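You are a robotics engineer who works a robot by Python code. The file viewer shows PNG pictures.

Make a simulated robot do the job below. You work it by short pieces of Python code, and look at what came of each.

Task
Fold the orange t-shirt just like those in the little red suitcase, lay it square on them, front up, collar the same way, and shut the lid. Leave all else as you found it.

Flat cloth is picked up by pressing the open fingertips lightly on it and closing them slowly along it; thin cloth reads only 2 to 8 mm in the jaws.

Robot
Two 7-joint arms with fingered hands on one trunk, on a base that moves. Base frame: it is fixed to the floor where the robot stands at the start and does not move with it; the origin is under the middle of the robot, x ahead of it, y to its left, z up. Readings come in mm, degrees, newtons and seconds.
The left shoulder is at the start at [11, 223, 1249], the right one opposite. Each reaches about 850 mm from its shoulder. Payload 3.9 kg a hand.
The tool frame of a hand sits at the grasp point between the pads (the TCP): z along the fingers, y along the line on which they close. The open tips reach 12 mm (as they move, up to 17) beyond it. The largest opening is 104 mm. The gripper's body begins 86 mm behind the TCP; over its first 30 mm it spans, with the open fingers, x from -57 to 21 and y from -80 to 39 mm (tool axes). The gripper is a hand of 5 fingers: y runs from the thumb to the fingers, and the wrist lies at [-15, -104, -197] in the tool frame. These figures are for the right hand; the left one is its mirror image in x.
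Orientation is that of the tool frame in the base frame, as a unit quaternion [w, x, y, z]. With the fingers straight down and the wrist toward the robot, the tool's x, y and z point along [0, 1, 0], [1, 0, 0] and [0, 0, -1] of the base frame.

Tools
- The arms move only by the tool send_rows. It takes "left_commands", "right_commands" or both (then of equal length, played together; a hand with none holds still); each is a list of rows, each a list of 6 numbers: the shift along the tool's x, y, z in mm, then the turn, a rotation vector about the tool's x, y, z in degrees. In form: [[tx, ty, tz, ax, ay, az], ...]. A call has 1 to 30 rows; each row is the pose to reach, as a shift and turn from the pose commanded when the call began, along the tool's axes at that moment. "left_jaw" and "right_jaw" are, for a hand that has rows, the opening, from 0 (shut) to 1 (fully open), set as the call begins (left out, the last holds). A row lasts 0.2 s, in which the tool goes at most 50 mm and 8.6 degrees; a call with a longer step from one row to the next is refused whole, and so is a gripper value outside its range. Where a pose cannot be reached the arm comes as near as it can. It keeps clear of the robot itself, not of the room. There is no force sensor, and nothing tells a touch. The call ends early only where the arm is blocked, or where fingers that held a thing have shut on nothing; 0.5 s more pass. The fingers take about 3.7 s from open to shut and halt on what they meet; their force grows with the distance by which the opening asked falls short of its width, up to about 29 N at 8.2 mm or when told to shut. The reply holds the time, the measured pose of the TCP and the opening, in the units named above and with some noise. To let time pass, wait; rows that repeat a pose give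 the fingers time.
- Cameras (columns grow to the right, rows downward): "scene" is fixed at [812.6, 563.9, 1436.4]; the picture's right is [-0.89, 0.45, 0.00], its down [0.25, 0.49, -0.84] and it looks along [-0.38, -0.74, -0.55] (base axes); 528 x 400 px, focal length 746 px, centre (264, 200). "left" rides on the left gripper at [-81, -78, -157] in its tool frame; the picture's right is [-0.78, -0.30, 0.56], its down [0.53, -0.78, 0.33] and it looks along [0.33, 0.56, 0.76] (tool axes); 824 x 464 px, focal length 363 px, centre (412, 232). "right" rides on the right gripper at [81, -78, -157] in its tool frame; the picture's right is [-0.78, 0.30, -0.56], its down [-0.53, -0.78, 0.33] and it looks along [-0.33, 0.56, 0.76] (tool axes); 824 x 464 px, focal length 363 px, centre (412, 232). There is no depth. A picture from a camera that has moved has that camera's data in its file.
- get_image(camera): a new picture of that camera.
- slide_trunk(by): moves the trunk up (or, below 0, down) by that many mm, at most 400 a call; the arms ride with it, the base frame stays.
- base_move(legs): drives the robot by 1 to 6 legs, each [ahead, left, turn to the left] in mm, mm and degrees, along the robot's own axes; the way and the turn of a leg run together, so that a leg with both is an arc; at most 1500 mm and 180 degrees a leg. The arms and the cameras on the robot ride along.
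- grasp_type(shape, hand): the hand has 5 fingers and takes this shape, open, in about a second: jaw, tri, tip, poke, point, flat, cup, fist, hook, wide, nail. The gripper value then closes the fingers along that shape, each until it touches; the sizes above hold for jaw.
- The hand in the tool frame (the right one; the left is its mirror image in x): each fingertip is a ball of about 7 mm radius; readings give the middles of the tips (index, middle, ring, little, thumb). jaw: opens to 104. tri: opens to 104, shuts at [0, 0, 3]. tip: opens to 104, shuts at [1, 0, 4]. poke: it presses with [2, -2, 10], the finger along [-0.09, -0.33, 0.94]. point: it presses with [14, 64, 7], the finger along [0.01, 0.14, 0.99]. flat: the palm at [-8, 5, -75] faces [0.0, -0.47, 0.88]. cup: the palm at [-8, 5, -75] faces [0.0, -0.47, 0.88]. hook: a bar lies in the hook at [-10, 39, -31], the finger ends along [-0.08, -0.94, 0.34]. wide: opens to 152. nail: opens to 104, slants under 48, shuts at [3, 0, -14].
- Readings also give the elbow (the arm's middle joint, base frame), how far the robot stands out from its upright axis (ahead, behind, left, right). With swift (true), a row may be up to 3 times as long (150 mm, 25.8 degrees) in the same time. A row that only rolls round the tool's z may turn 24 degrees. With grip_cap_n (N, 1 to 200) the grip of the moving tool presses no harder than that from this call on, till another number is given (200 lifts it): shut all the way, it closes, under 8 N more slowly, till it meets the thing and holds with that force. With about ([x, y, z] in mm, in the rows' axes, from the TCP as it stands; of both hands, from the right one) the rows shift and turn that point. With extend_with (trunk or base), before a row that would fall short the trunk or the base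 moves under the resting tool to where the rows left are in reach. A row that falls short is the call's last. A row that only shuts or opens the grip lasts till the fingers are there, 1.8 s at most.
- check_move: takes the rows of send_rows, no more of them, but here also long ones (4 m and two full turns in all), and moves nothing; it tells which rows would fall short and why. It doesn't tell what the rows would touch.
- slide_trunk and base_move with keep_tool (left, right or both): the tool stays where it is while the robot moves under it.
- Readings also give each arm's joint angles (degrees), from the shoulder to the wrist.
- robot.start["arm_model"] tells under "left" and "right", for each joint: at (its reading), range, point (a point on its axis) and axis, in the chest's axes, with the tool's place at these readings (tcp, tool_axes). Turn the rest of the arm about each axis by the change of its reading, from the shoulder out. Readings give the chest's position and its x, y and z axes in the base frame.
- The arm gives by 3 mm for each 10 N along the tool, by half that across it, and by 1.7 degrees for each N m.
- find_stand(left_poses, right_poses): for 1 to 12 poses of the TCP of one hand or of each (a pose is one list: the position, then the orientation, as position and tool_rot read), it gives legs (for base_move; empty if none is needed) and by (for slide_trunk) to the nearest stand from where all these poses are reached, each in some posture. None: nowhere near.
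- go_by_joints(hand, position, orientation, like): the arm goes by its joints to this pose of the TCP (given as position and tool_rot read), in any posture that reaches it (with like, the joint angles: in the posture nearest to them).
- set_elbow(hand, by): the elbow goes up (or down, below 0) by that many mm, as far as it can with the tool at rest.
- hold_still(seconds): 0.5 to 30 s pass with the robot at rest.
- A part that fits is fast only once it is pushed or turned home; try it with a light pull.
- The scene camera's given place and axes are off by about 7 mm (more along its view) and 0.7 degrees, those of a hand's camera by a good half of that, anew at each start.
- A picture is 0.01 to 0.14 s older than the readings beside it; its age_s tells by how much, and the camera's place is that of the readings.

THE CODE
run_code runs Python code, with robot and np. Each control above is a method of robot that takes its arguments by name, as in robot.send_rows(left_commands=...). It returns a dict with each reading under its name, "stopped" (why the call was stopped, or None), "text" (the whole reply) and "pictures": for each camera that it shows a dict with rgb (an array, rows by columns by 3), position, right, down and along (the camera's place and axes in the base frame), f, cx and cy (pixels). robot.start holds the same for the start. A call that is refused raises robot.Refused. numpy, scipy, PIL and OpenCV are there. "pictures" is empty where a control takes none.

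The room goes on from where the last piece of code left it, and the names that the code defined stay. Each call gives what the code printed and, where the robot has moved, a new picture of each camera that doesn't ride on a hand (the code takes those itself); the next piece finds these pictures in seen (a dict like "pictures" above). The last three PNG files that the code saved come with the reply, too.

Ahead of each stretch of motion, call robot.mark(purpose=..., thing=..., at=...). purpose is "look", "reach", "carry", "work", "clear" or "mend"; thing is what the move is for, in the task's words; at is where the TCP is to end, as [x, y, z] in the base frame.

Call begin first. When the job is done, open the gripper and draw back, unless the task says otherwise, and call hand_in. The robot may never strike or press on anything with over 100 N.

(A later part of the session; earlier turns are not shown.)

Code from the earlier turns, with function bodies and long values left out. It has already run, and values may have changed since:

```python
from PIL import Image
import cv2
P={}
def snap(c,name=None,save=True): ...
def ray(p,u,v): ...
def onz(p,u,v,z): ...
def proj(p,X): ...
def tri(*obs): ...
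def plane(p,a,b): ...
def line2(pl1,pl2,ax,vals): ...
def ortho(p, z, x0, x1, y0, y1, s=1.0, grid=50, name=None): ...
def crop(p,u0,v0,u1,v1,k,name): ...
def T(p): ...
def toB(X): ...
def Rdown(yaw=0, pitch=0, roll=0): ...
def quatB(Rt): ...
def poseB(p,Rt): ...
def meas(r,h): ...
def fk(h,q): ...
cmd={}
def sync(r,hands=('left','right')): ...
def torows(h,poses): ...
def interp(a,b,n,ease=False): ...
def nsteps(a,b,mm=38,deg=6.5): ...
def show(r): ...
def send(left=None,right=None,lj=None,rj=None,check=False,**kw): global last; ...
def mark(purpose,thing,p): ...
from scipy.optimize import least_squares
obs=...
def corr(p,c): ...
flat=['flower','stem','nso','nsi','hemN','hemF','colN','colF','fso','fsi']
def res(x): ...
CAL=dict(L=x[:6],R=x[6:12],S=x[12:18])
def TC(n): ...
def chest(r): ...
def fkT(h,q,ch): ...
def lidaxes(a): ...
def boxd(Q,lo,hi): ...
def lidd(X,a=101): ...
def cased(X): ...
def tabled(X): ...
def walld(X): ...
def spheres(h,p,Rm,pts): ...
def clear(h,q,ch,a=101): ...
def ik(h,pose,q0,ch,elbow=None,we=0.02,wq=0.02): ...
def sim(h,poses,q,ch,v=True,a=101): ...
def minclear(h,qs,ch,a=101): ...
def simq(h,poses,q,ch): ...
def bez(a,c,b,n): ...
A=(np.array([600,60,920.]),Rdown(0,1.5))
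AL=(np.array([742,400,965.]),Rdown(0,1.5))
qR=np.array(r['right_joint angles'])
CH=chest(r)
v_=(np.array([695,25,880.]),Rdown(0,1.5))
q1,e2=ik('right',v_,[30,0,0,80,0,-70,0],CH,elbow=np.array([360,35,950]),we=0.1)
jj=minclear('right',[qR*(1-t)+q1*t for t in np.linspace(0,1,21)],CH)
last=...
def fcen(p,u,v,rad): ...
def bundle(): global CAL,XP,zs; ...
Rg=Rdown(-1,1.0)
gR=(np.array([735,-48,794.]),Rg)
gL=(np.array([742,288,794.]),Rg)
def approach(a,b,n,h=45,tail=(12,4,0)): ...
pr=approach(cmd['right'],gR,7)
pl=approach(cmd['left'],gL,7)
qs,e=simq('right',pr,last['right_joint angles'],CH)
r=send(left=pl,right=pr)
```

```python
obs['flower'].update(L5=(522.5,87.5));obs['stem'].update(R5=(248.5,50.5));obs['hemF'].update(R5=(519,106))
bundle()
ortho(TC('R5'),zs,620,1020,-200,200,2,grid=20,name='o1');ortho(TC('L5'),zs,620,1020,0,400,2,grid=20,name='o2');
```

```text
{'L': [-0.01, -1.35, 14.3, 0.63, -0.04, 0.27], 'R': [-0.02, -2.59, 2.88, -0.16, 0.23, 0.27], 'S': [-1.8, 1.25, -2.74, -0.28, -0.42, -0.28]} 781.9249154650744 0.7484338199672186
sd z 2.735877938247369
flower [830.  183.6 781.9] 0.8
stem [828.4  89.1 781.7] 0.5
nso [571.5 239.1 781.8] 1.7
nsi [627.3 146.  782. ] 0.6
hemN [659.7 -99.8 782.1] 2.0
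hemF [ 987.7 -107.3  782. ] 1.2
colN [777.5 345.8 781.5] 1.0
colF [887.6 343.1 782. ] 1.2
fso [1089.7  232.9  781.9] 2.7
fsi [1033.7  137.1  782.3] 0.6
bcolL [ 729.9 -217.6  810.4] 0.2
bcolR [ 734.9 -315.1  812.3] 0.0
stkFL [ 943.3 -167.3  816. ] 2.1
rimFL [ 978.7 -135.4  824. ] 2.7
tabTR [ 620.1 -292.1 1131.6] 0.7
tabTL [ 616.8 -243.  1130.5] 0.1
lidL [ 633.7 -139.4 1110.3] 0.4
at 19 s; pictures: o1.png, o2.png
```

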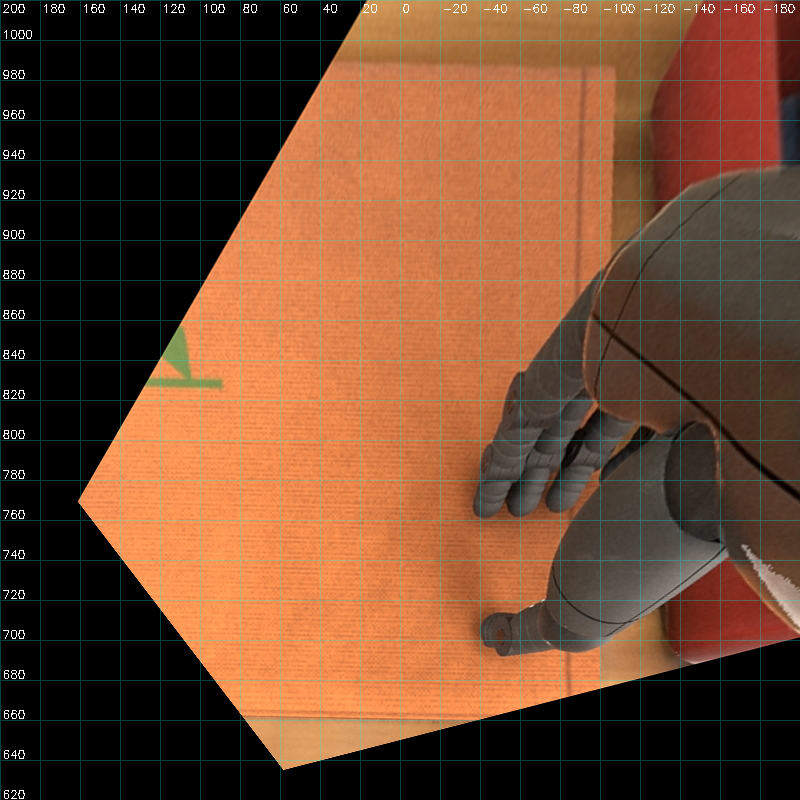

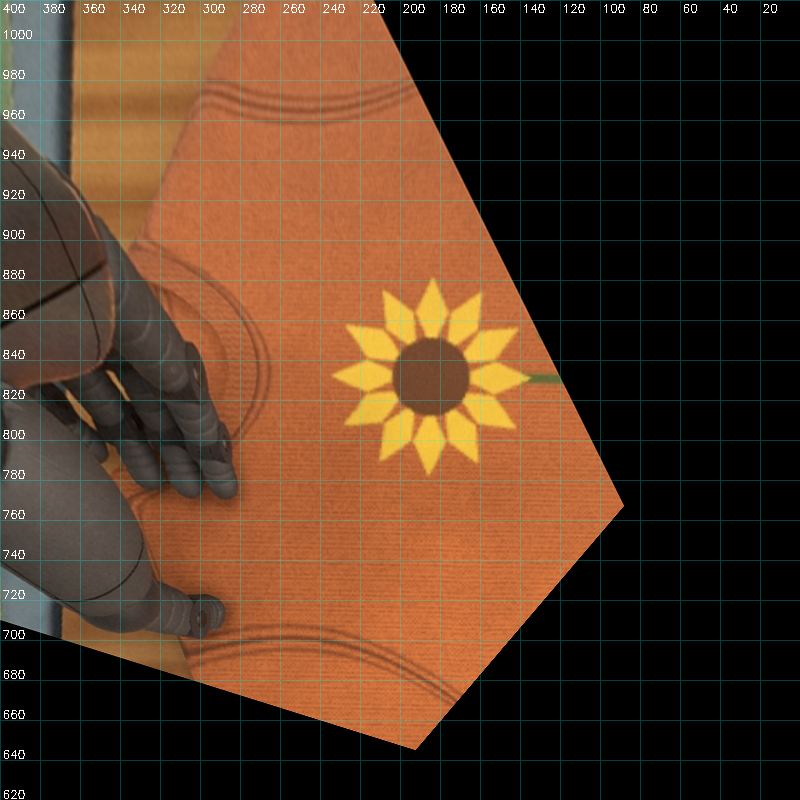

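```python
def dz(h,d): return (cmd[h][0]+np.array([0,0,d]),cmd[h][1])
r=send(left=[dz('left',-3.5)],right=[dz('right',-3)])
print(r['left_fingertips'],r['right_fingertips'])
```

```text
t 19.6 stopped None base [220.1 231.9] 0.1 chest [ 188.   230.4 1248.4]
  left [741.5 287.6 793.3] open 45.5 err [-0.5 -0.4  2.8] 0.3 elbow [422.9 522.5 995. ] q [ 35.9  14.9 -55.6  81.3   7.  -67.3  53.1]
  right [734.8 -47.7 792.8] open 47.3 err [-0.2  0.3  1.8] 0.2 elbow [326.2 -79.  948. ] q [ 14.8  15.7  -5.2  88.2  13.1 -63.5   6.2]
[[-5.8, 30.0, 4.3], [10.1, 29.7, 3.9], [27.1, 30.7, -0.3], [42.2, 33.3, -12.0], [0.9, -31.4, 3.0]] [[5.9, 29.6, 4.6], [-10.9, 31.2, 3.5], [-28.2, 30.6, -0.2], [-42.0, 32.4, -12.2], [0.6, -31.4, 2.0]]
at 20 s; pictures: scene
```

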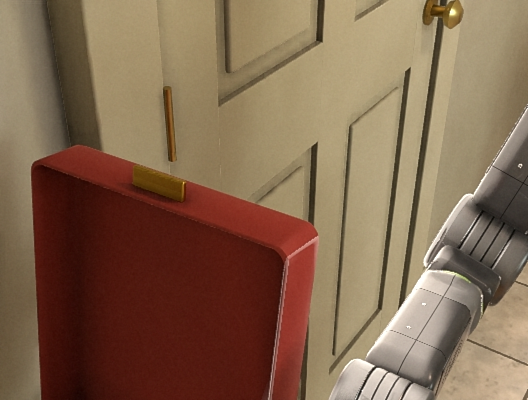

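```python
mark('work','orange t-shirt',cmd['right'][0])
r=send(left=[cmd['left']],right=[cmd['right']],lj=0,rj=0)
print(r['left_fingertips'],r['right_fingertips'])
snap('left','L6');snap('right','R6');
```

```text
t 22.1 stopped None base [220.1 231.9] 0.1 chest [ 186.9  230.7 1248.4]
  left [740.7 287.6 793.7] open 0.0 err [-1.3 -0.4  3.2] 0.3 elbow [422.9 522.5 995. ] q [ 35.8  14.9 -55.6  81.3   7.  -67.2  53.1]
  right [734.2 -47.1 793.8] open 0.0 err [-0.8  0.9  2.8] 0.2 elbow [326.2 -79.  948. ] q [ 14.9  15.7  -5.2  88.2  13.2 -63.6   6.2]
[[-5.5, 3.5, 4.4], [6.5, 2.7, 4.1], [26.9, -0.2, 1.1], [42.1, 0.9, -13.5], [-1.2, -11.6, 3.7]] [[6.1, 1.3, 3.4], [-10.0, 2.5, 2.5], [-27.2, 0.1, 0.6], [-42.0, 1.8, -11.9], [0.0, -11.9, 4.0]]
at 22 s; pictures: scene, L6.png, R6.png
```

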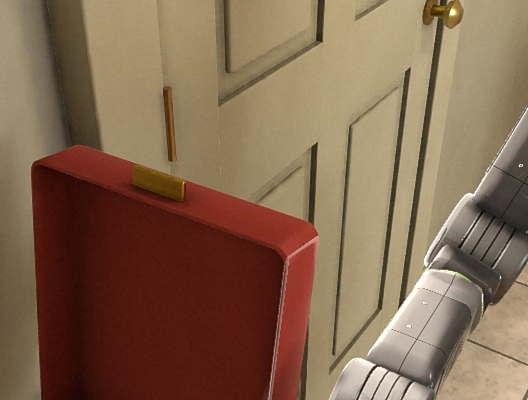

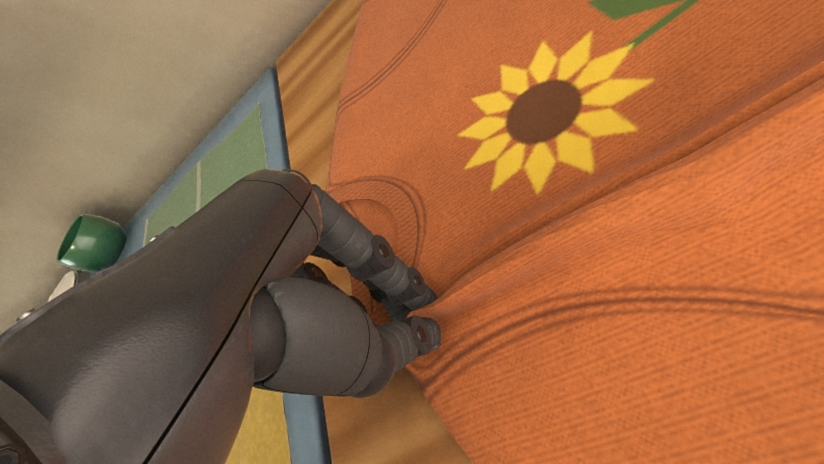

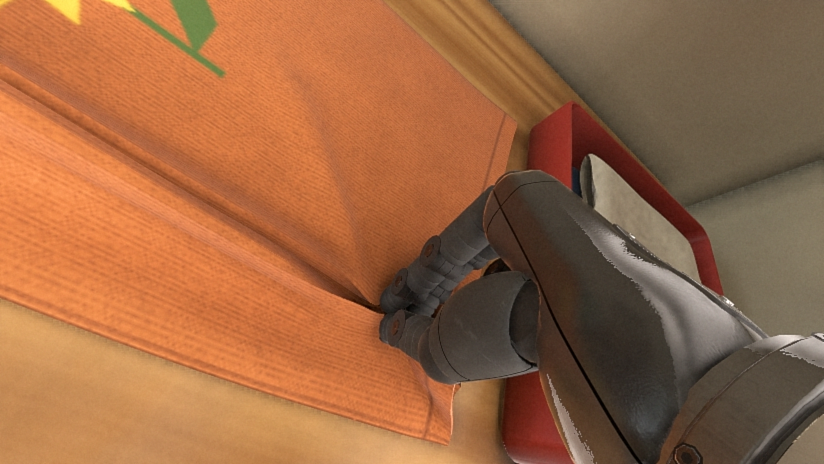

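```python
zs=782.5
ortho(TC('R6'),zs,620,1020,-200,200,2,grid=20,name='o1');ortho(TC('L6'),zs,620,1020,0,400,2,grid=20,name='o2');
a=cv2.resize(P['L6']['rgb'][230:420,320:520],None,fx=3,fy=3,interpolation=cv2.INTER_CUBIC);b=cv2.resize(P['R6']['rgb'][230:420,300:500],None,fx=3,fy=3,interpolation=cv2.INTER_CUBIC)
Image.fromarray(np.hstack([a,b])).save('c1.png')
```

```text
at 22 s; pictures: o1.png, o2.png, c1.png
```

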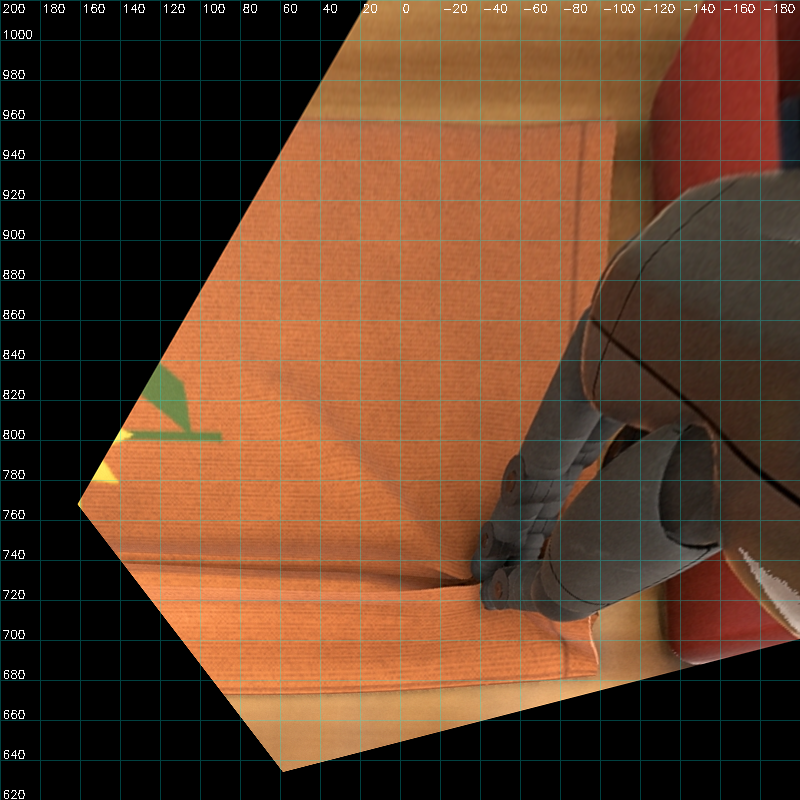

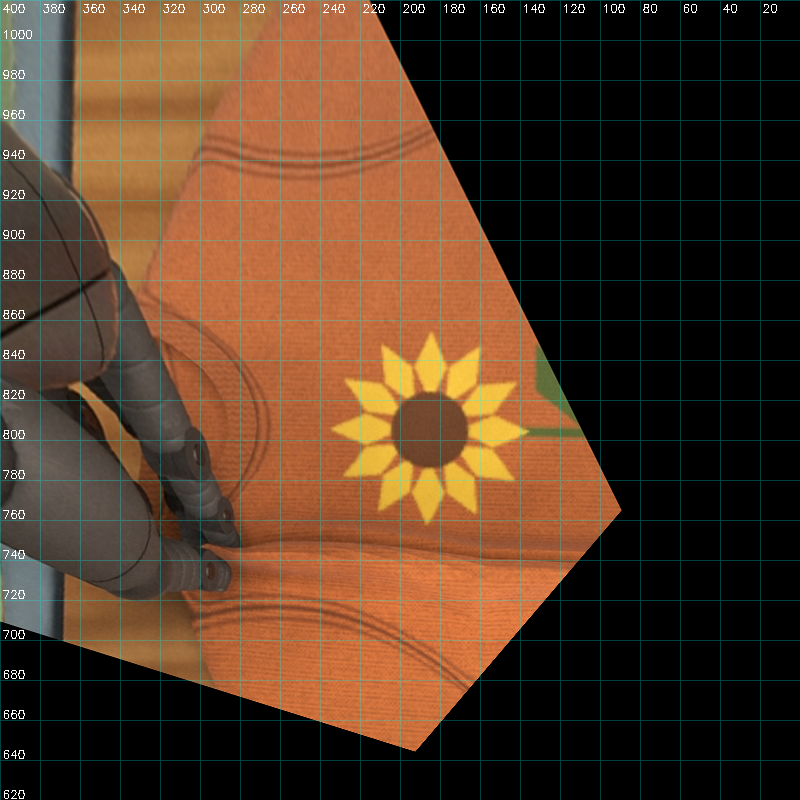

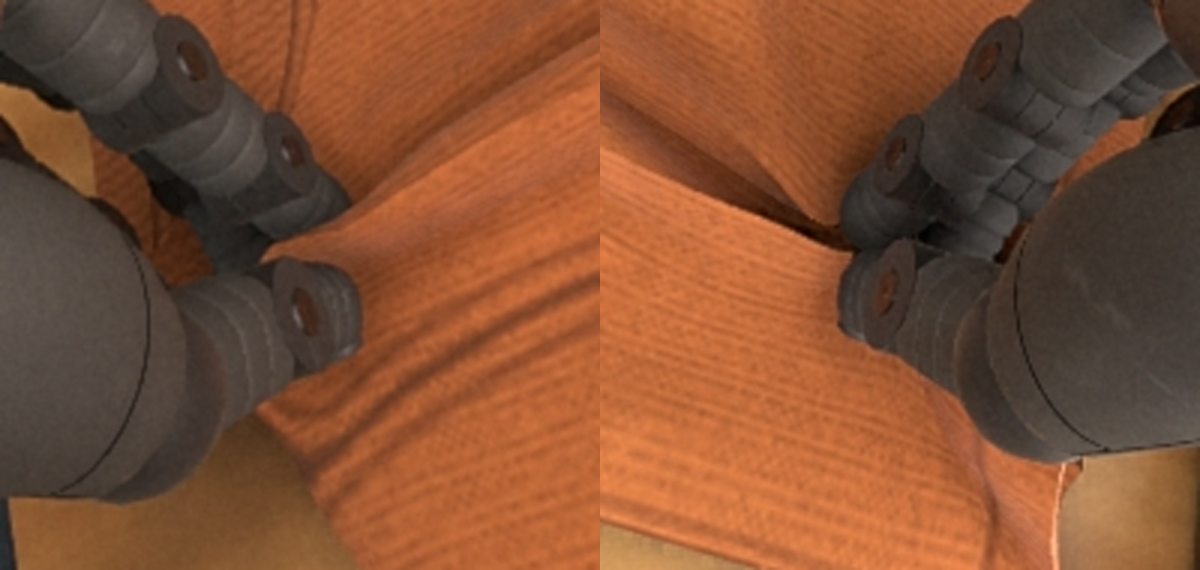

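```python
def off(base,du,dv,dzz,Rt=None): return (base[0]+np.array([du,dv,dzz],float),base[1] if Rt is None else Rt)
g1L,g1R=cmd['left'],cmd['right']
pl=[off(g1L,*d) for d in ((1,0,8),(5,0,20),(12,0,34))];pr=[off(g1R,*d) for d in ((1,0,8),(5,0,20),(12,0,34))]
mark('work','orange t-shirt',pr[-1][0])
r=send(left=pl,right=pr)
print(r['left_fingertips'],r['right_fingertips'])
snap('left','L7');snap('right','R7');
```

```text
t 23.5 stopped None base [220.1 231.9] 0.1 chest [ 188.9  230.2 1248.4]
  left [754.1 287.  825.7] open 0.0 err [ 0.1 -1.   1.2] 0.3 elbow [ 435.4  522.1 1004. ] q [ 38.6  14.8 -54.   83.1   9.5 -71.   50.9]
  right [746.6 -47.8 825. ] open 0.0 err [-0.4  0.2  0. ] 0.3 elbow [342.1 -81.5 955. ] q [ 18.   16.2  -5.2  90.1  13.8 -68.6   6.4]
[[-6.8, 2.8, 3.9], [6.5, 2.7, 4.1], [26.9, -0.2, 1.1], [42.1, 0.9, -13.5], [-1.2, -11.6, 3.7]] [[6.1, -2.1, 3.3], [-12.1, 3.3, 2.1], [-27.2, 0.1, 0.6], [-42.0, 1.8, -11.9], [-1.8, -7.4, 2.2]]
at 24 s; pictures: scene, L7.png, R7.png
```

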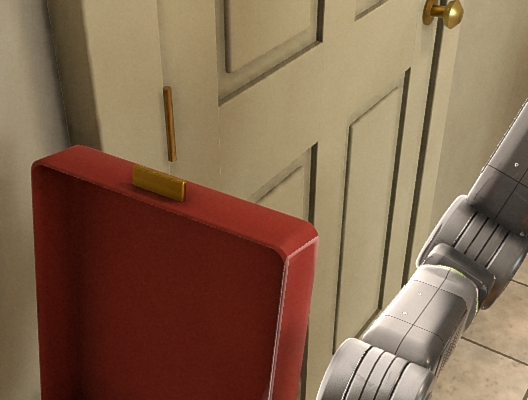

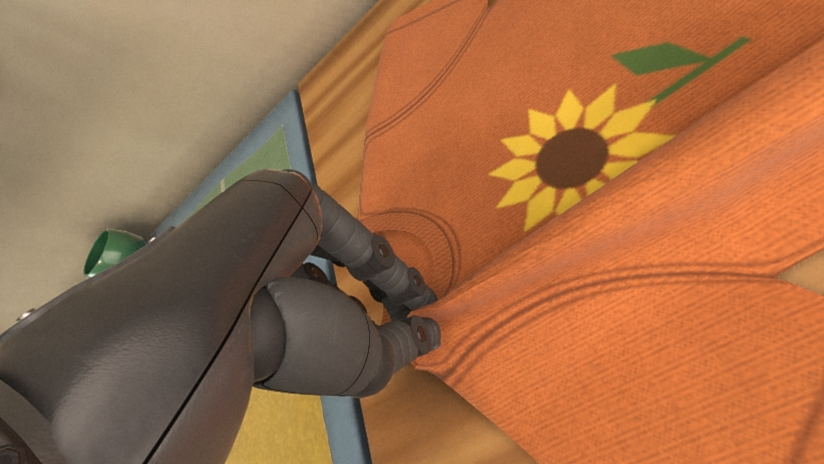

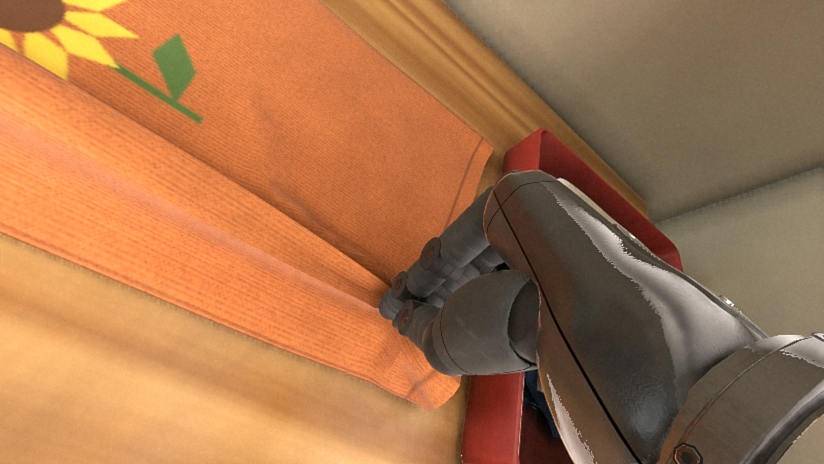

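```python
pl=[];pr=[]
n=11
for i in range(1,n+1):
    t=i/n;te=0.5*t+0.5*(3*t*t-2*t**3)
    du=12+(170-12)*te;dzz=34+(172-34)*te+8*np.sin(np.pi*te);Rt=Rdown(-1,1+11*te)
    pl.append(off(g1L,du,1*te,dzz,Rt));pr.append(off(g1R,du,-1*te,dzz,Rt))
for h,pp in (('left',pl),('right',pr)):
    qs,e=simq(h,pp,last[h+'_joint angles'],CH);print(e,qs[-1],fkT(h,qs[-1],CH)[2][3],minclear(h,qs,CH))
t=send(left=pl,right=pr,check=True)
```

```text
0.001092064360422581 [ 60.2   5.8 -49.5  56.6  14.7 -59.7  40.6] [ 516.7  470.7 1098.2] {'lid': (310, 23), 'case': (348, 23), 'tab': (75, 21), 'wall': (172, 21)}
0.0008751283540812627 [ 46.7  12.9  -7.5  65.6  13.2 -62.1   2.6] [ 472.3  -63.7 1043.8] {'lid': (20, 13), 'case': (48, 20), 'tab': (76, 21), 'wall': (178, 21)}
every row is in reach
at 24 s; pictures: scene
```

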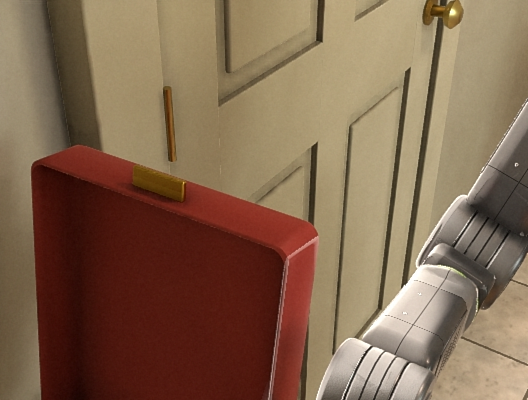

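```python
mark('work','orange t-shirt',pr[-1][0])
r=send(left=pl,right=pr)
print(r['left_fingertips'],r['right_fingertips'])
snap('left','L8');snap('right','R8');
```

```text
t 26.7 stopped None base [220.1 231.9] 0.1 chest [ 190.5  230.  1248.9]
  left [912.  288.2 963.4] open 0.0 err [ 0.  -0.8  0.9] 0.1 elbow [ 515.8  473.4 1095. ] q [ 59.9   6.  -48.9  58.2  14.2 -60.8  40.5]
  right [905.5 -48.6 962.9] open 0.0 err [ 0.5  0.4 -0.1] 0.4 elbow [ 472.   -64.2 1043. ] q [ 46.5  13.1  -7.6  66.6  13.4 -63.    2.7]
[[-6.8, 2.8, 3.9], [6.5, 2.7, 4.1], [26.9, -0.2, 1.1], [42.1, 0.9, -13.5], [-1.2, -11.6, 3.7]] [[5.5, -3.5, 2.0], [-14.1, 4.3, 4.9], [-27.2, 0.1, 0.6], [-42.0, 1.8, -11.9], [-2.7, -2.7, 1.6]]
at 27 s; pictures: scene, L8.png, R8.png
```

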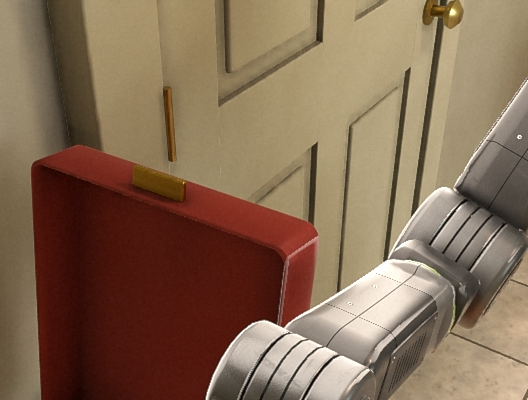

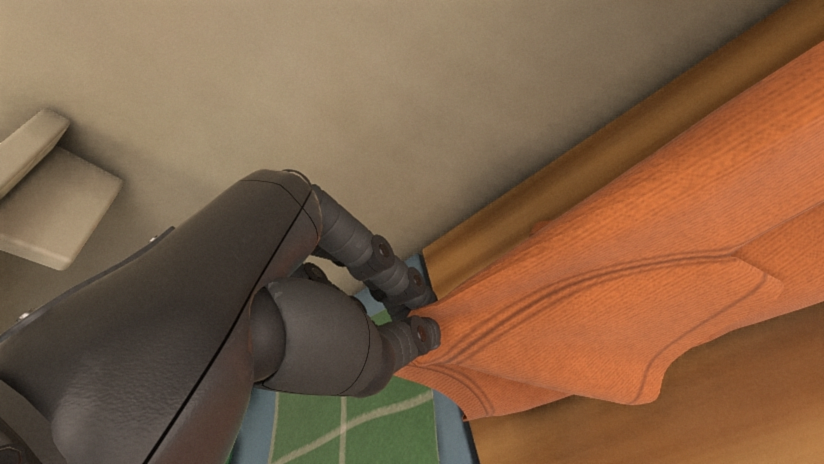

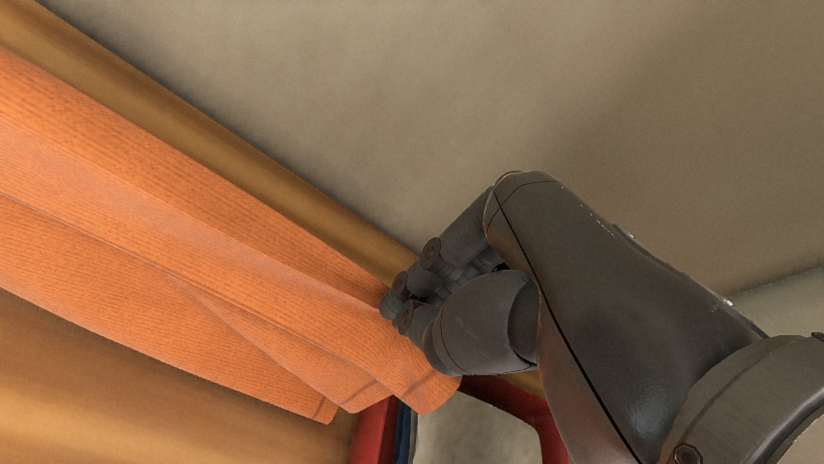

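```python
c=TC('L8')
for z in (783,795,810,825):
    X=onz(c,650,403,z);Y=onz(c,782,286,z);print(z,X,np.linalg.norm(X-(cmd['left'][0]+[-4,0,-8])),Y, onz(c,735,257,z+60))
print(onz(c,560,400,783),onz(c,820,303,783),onz(c,467,421,783))
c=TC('R8');print(onz(c,328,424,783),onz(c,5,290,783))
crop(P['L8'],380,200,824,464,2.4,'c1');crop(P['R8'],160,220,500,464,3,'c2')
```

```text
783 [879.5 230.2 783. ] 183.52378732221732 [910.7 121.2 783. ] [915.7 143.1 843. ]
795 [876.9 229.5 795. ] 173.05200072456256 [906.9 124.7 795. ] [910.7 146.5 855. ]
810 [873.6 228.7 810. ] 160.32901407731288 [902.1 129.1 810. ] [904.5 150.6 870. ]
825 [870.3 227.8 825. ] 148.11141169866357 [897.2 133.6 825. ] [898.2 154.8 885. ]
[904.2 285.3 783. ] [893.2 114.8 783. ] [919.7 368.1 783. ]
[ 889.9 -102.2  783. ] [894.8 136.5 783. ]
at 27 s; pictures: c1.png, c2.png
```

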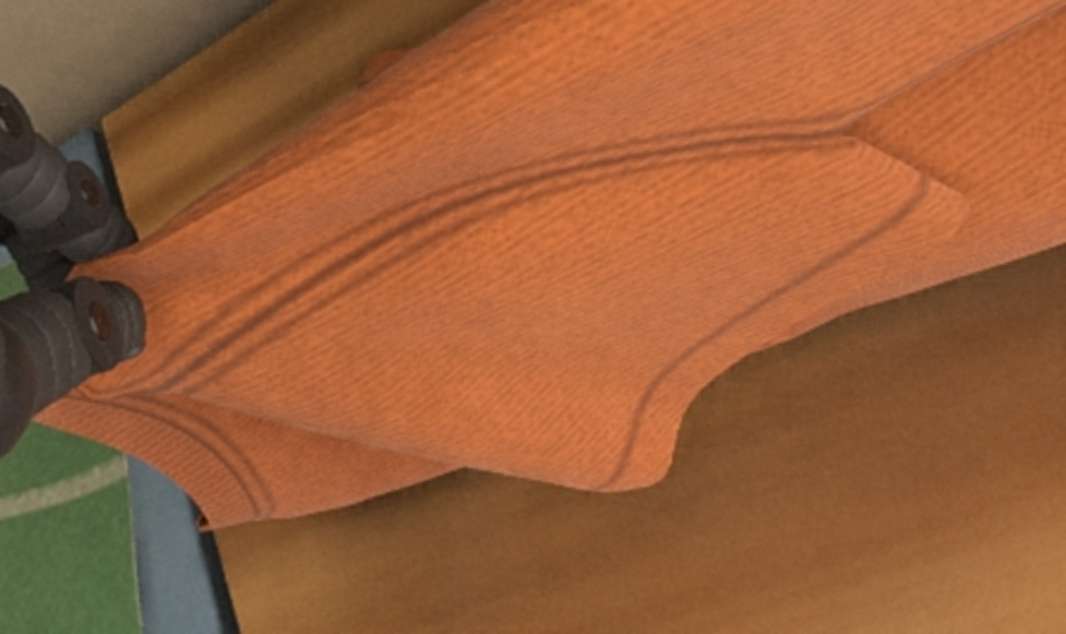

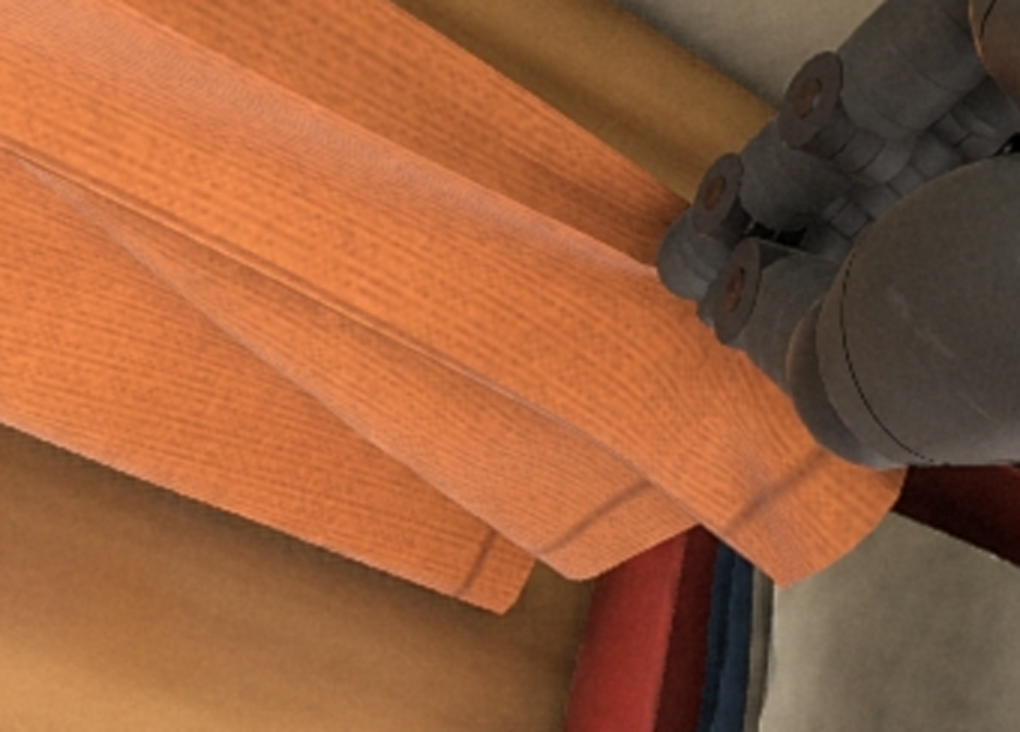

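```python
way=[(906,160),(894,146),(874,132),(850,120),(824,106),(798,90),(772,72),(746,54),(722,39),(702,28),(686,19),(675,13),(670,10)]
pl=[];pr=[]
for i,(u,Hh) in enumerate(way):
    t=(i+1)/len(way);Rt=Rdown(-1,12+10*t)
    pl.append((np.array([u,290,793+Hh],float),Rt));pr.append((np.array([u-6,-48,793+Hh],float),Rt))
for h,pp in (('left',pl),('right',pr)):
    qs,e=simq(h,pp,last[h+'_joint angles'],CH);print(e,qs[-1],fkT(h,qs[-1],CH)[2][3],minclear(h,qs,CH))
t=send(left=pl,right=pr,check=True)
if 'every row is in reach' in t:
    mark('work','orange t-shirt',pr[-1][0])
    r=send(left=pl,right=pr)
    snap('left','L9');snap('right','R9');
```

```text
0.002053709742729329 [ 17.9  22.  -58.5 100.7 -27.3 -62.8  70.3] [331.  559.7 958.3] {'lid': (312, 23), 'case': (348, 23), 'tab': (41, 22), 'wall': (178, 21)}
0.0015011512580758463 [ -9.9  14.4   0.4 106.6   7.6 -37.4   7.7] [190.6 -74.7 933.8] {'lid': (21, 13), 'case': (36, 20), 'tab': (41, 22), 'wall': (184, 21)}
every row is in reach
t 31.2 stopped None base [220.1 231.9] 0.1 chest [ 186.8  230.4 1248.3]
  left [670.1 289.9 804. ] open 0.0 err [ 0.1 -0.1  1. ] 0.3 elbow [337.9 563.5 960.1] q [ 19.4  22.5 -60.1 101.2 -26.4 -64.2  71. ]
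  right [663.1 -47.9 803. ] open 0.0 err [-0.9  0.1  0. ] 0.2 elbow [190.5 -76.7 934. ] q [-10.   14.9   0.2 107.1   7.3 -37.9   8.5]
at 31 s; pictures: scene, L9.png, R9.png
```

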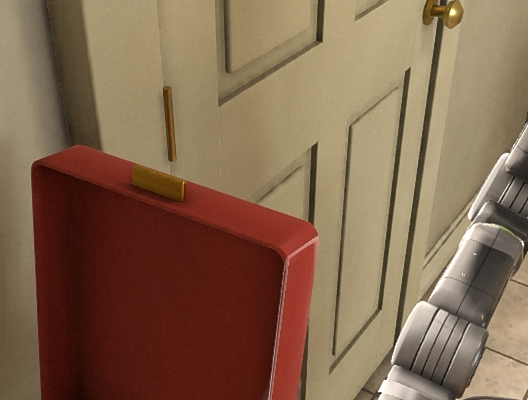

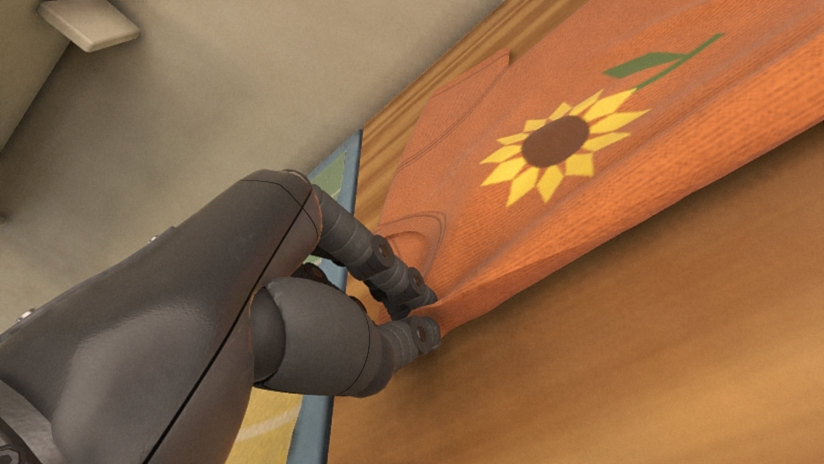

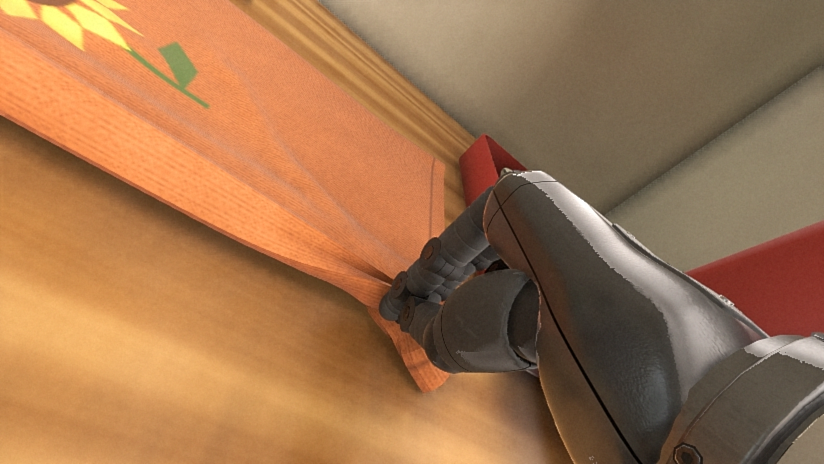

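```python
crop(P['R9'],280,200,540,420,4,'c1')
ortho(TC('R9'),785,560,960,-200,200,2,grid=20,name='o1');ortho(TC('L9'),785,560,1020,0,400,2,grid=20,name='o2');
```

```text
at 31 s; pictures: c1.png, o1.png, o2.png
```

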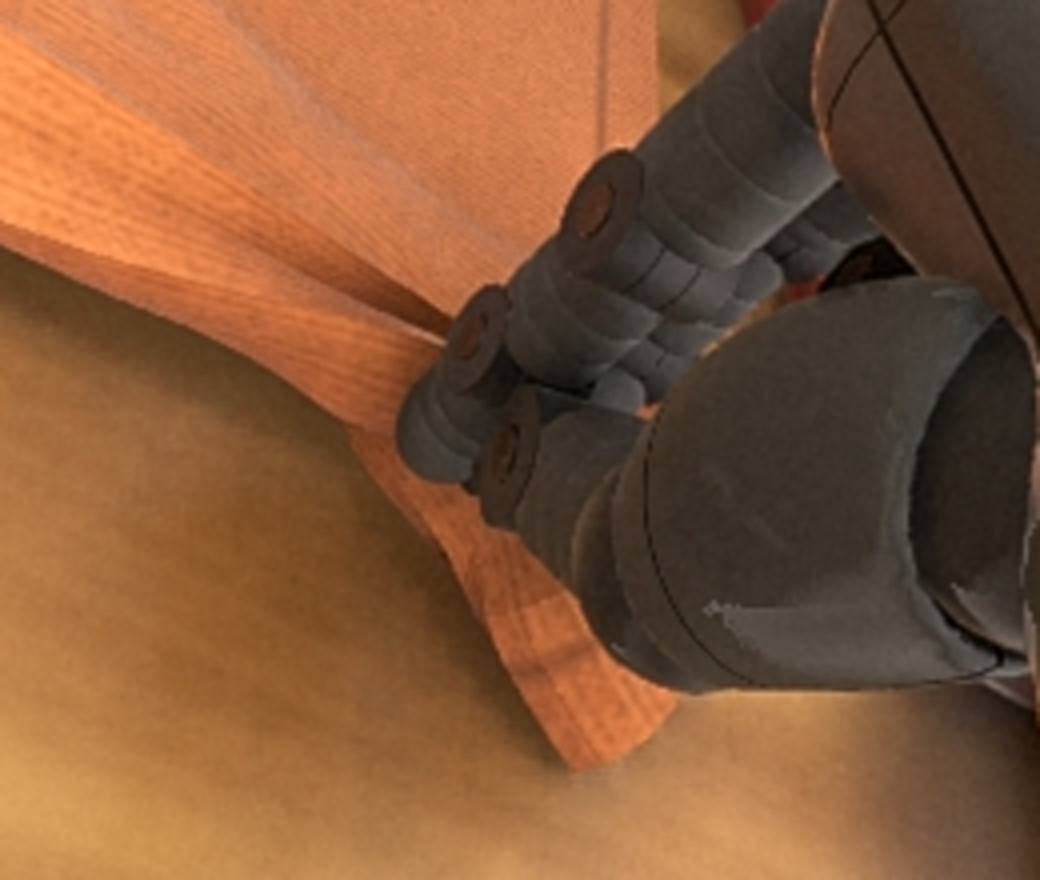

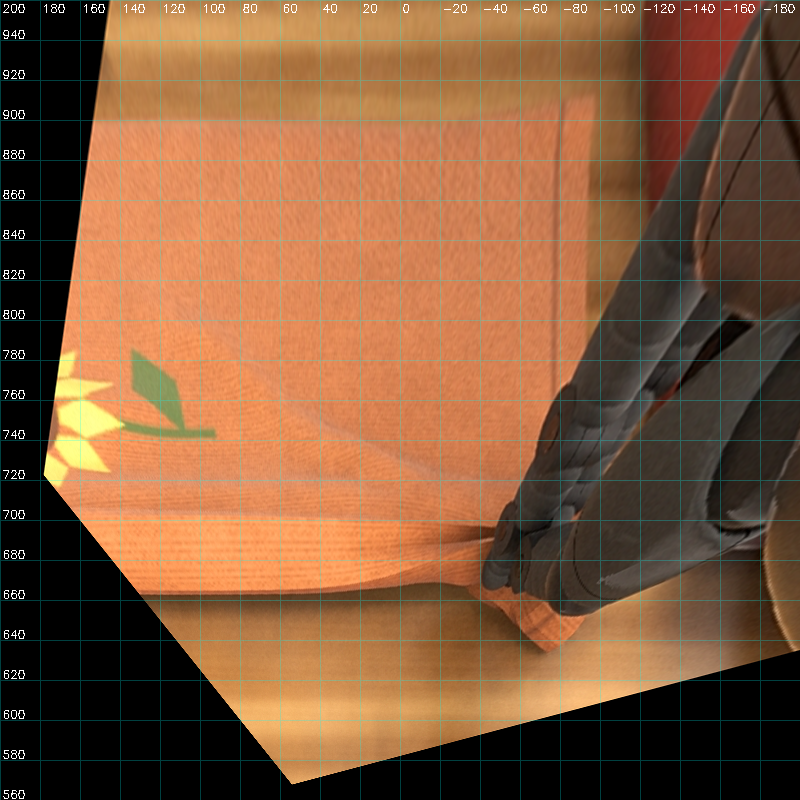

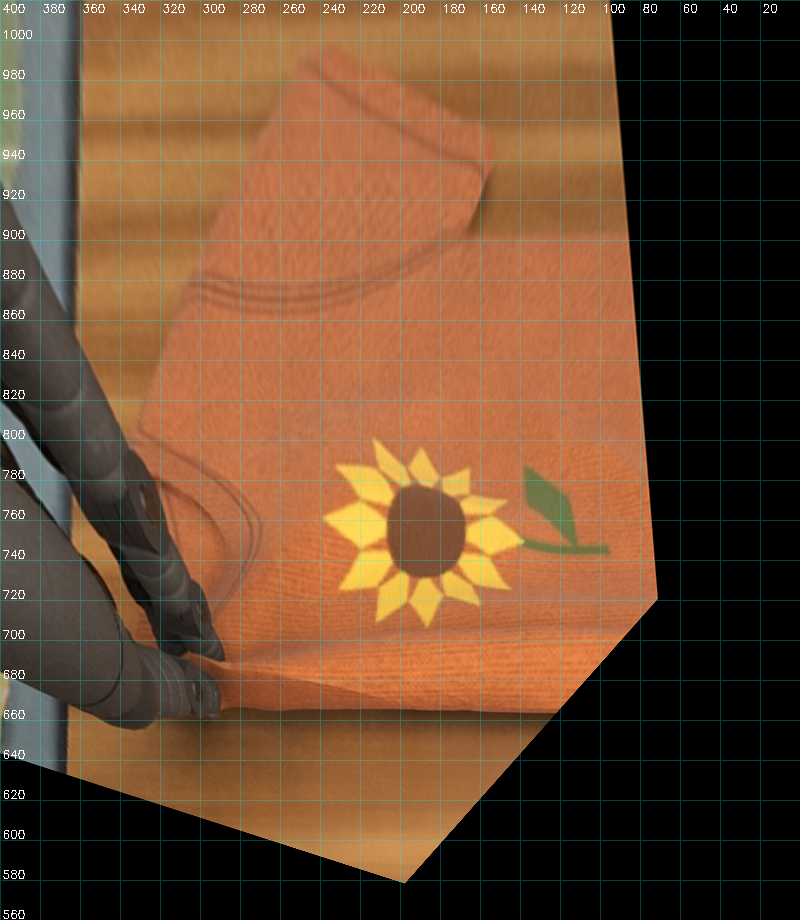

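```python
bL,bR=cmd['left'],cmd['right']
pl=[];pr=[]
for i,(du,dh) in enumerate([(-8,2),(-19,4),(-31,4),(-42,3),(-50,1)]):
    Rt=Rdown(-1,22+2*(i+1))
    pl.append(off(bL,du,0,dh,Rt));pr.append(off(bR,du,0,dh,Rt))
for h,pp in (('left',pl),('right',pr)):
    qs,e=simq(h,pp,last[h+'_joint angles'],CH);print(e,qs[-1],fkT(h,qs[-1],CH)[2][3],minclear(h,qs,CH))
t=send(left=pl,right=pr,check=True)
if 'every row is in reach' in t:
    mark('work','orange t-shirt',pr[-1][0])
    r=send(left=pl,right=pr)
    snap('left','L10');snap('right','R10');crop(P['R10'],280,200,540,420,4,'c1')
```

```text
0.0016185245082540939 [ 10.2  25.  -63.9 105.  -48.2 -63.4  83. ] [288.1 575.3 952.3] {'lid': (324, 23), 'case': (360, 23), 'tab': (31, 22), 'wall': (431, 21)}
0.0011629180966578907 [-22.9  12.2   3.  110.7   4.9 -18.9   8. ] [119.3 -63.7 947.7] {'lid': (27, 18), 'case': (39, 20), 'tab': (31, 22), 'wall': (274, 5)}
every row is in reach
t 33.6 stopped None base [220.1 231.9] 0.1 chest [ 186.   230.5 1248.5]
  left [619.3 289.7 805.2] open 0.0 err [-0.7 -0.3  1.2] 0.1 elbow [288.1 575.5 950. ] q [ 10.2  24.9 -63.9 105.4 -48.1 -63.8  82.4]
  right [614.1 -47.4 803.5] open 0.0 err [ 0.1  0.6 -0.5] 0.1 elbow [120.1 -64.1 947. ] q [-22.9  12.4   2.9 110.7   5.  -18.8   8.2]
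at 34 s; pictures: scene, L10.png, R10.png, c1.png
```

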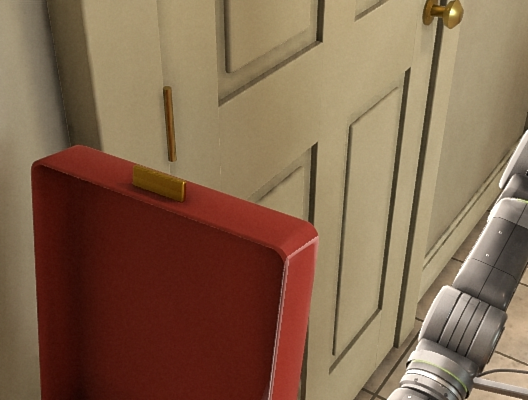

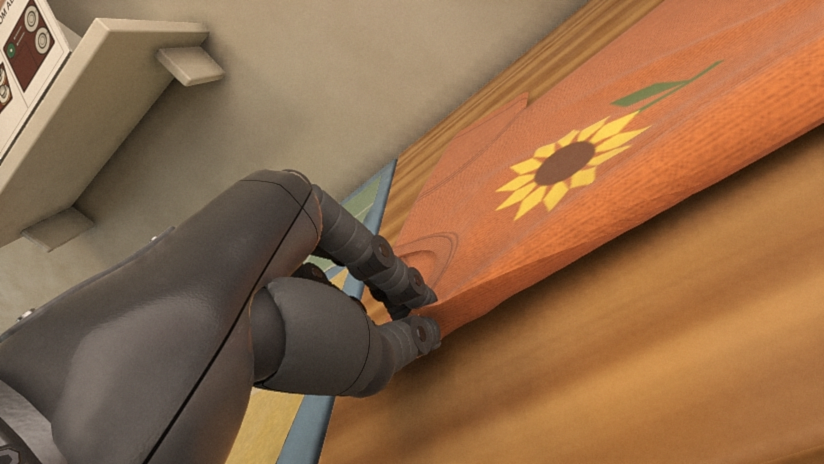

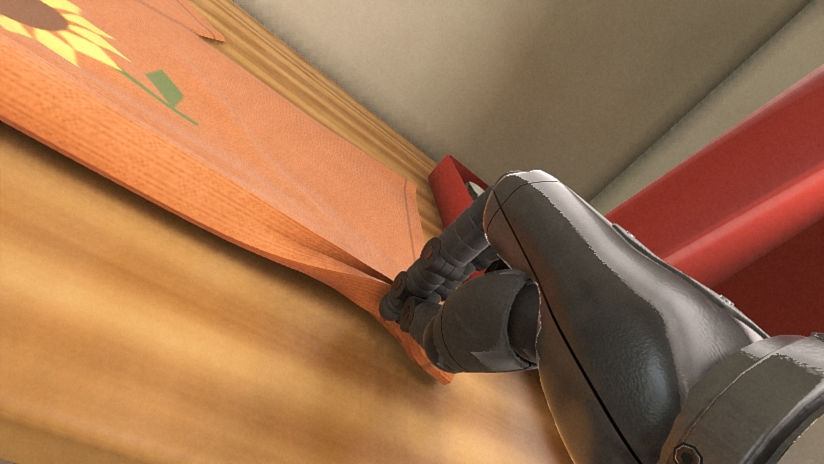

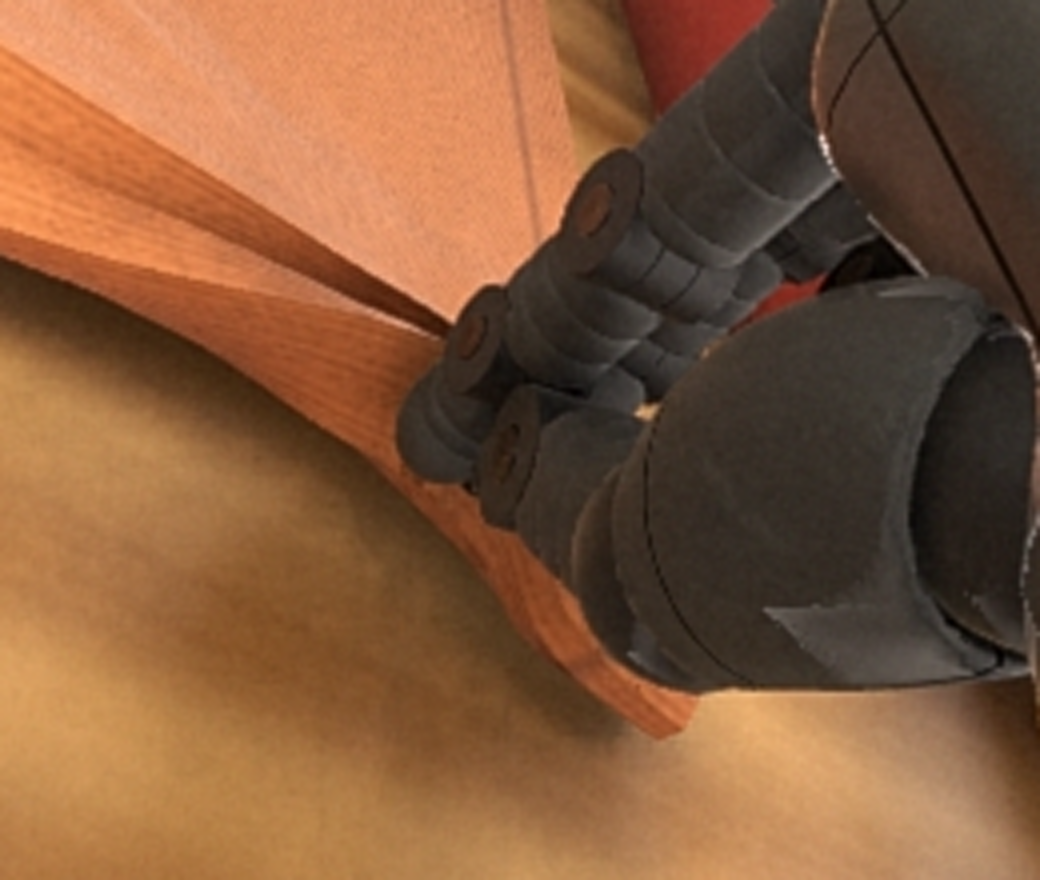

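```python
bL,bR=cmd['left'],cmd['right']
pl=[];pr=[]
seq=[(0,0,32),(0,1,32),(0,2,32),(0,3,32),(-1,5,32),(-2,8,32),(-4,14,32),(-6,28,31),(-2,50,28),(10,74,24),(30,94,19),(55,106,14),(80,110,9),(100,108,5)]
for du,dh,pt in seq:
    Rt=Rdown(-1,pt);k=max(0,du)/100
    pl.append(off(bL,du,0,dh,Rt));pr.append(off(bR,du,8*k,dh,Rt))
for h,pp in (('left',pl),('right',pr)):
    qs,e=simq(h,pp,last[h+'_joint angles'],CH);print(e,qs[-1],fkT(h,qs[-1],CH)[2][3],minclear(h,qs,CH))
mark('clear','orange t-shirt',pr[-1][0])
r=send(left=pl,right=pr,lj=0.42,rj=0.42)
print(r['left_fingertips'],r['right_fingertips'])
snap('left','L11');snap('right','R11')
def both(a,b,z,x0,x1,y0,y1,s,name,grid=20):
    ia=ortho(TC(a),z,x0,x1,y0,y1,s,grid);ib=ortho(TC(b),z,x0,x1,y0,y1,s,grid)
    Image.fromarray(np.vstack([ia,ib])).save(name+'.png')
both('L11','R11',785,560,980,-150,400,1.6,'o1',50)
```

```text
0.003704203564015875 [ 36.1  16.9 -48.2 102.1   7.  -84.9  48.8] [ 423.6  533.9 1000.9] {'lid': (312, 23), 'case': (383, 23), 'tab': (31, 22), 'wall': (358, 20)}
0.004043186948041118 [ 15.7  18.1  -3.5 108.8  14.  -80.7   9.8] [329.4 -94.  954.7] {'lid': (29, 13), 'case': (67, 20), 'tab': (31, 22), 'wall': (250, 5)}
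t 38.6 stopped None base [220.1 231.9] 0.1 chest [ 188.1  230.3 1248.7]
  left [720.1 289.2 912.4] open 45.0 err [ 0.1 -0.8  0.4] 0.1 elbow [422.1 531.1 997. ] q [ 35.6  16.2 -47.3 102.5   6.4 -85.5  47.9]
  right [714.  -39.7 912.5] open 43.0 err [0.  0.3 0.5] 0.1 elbow [330.2 -97.7 956. ] q [ 15.9  18.9  -3.9 109.2  14.6 -81.1  10.7]
[[-5.9, 29.4, 3.3], [11.0, 29.4, 3.8], [26.8, 29.6, 1.0], [42.1, 31.9, -11.8], [0.1, -29.7, 3.1]] [[5.4, 29.1, 4.1], [-11.0, 28.8, 3.8], [-26.9, 29.7, 0.3], [-43.4, 30.7, -12.4], [0.7, -30.4, 3.2]]
at 39 s; pictures: scene, L11.png, R11.png, o1.png
```

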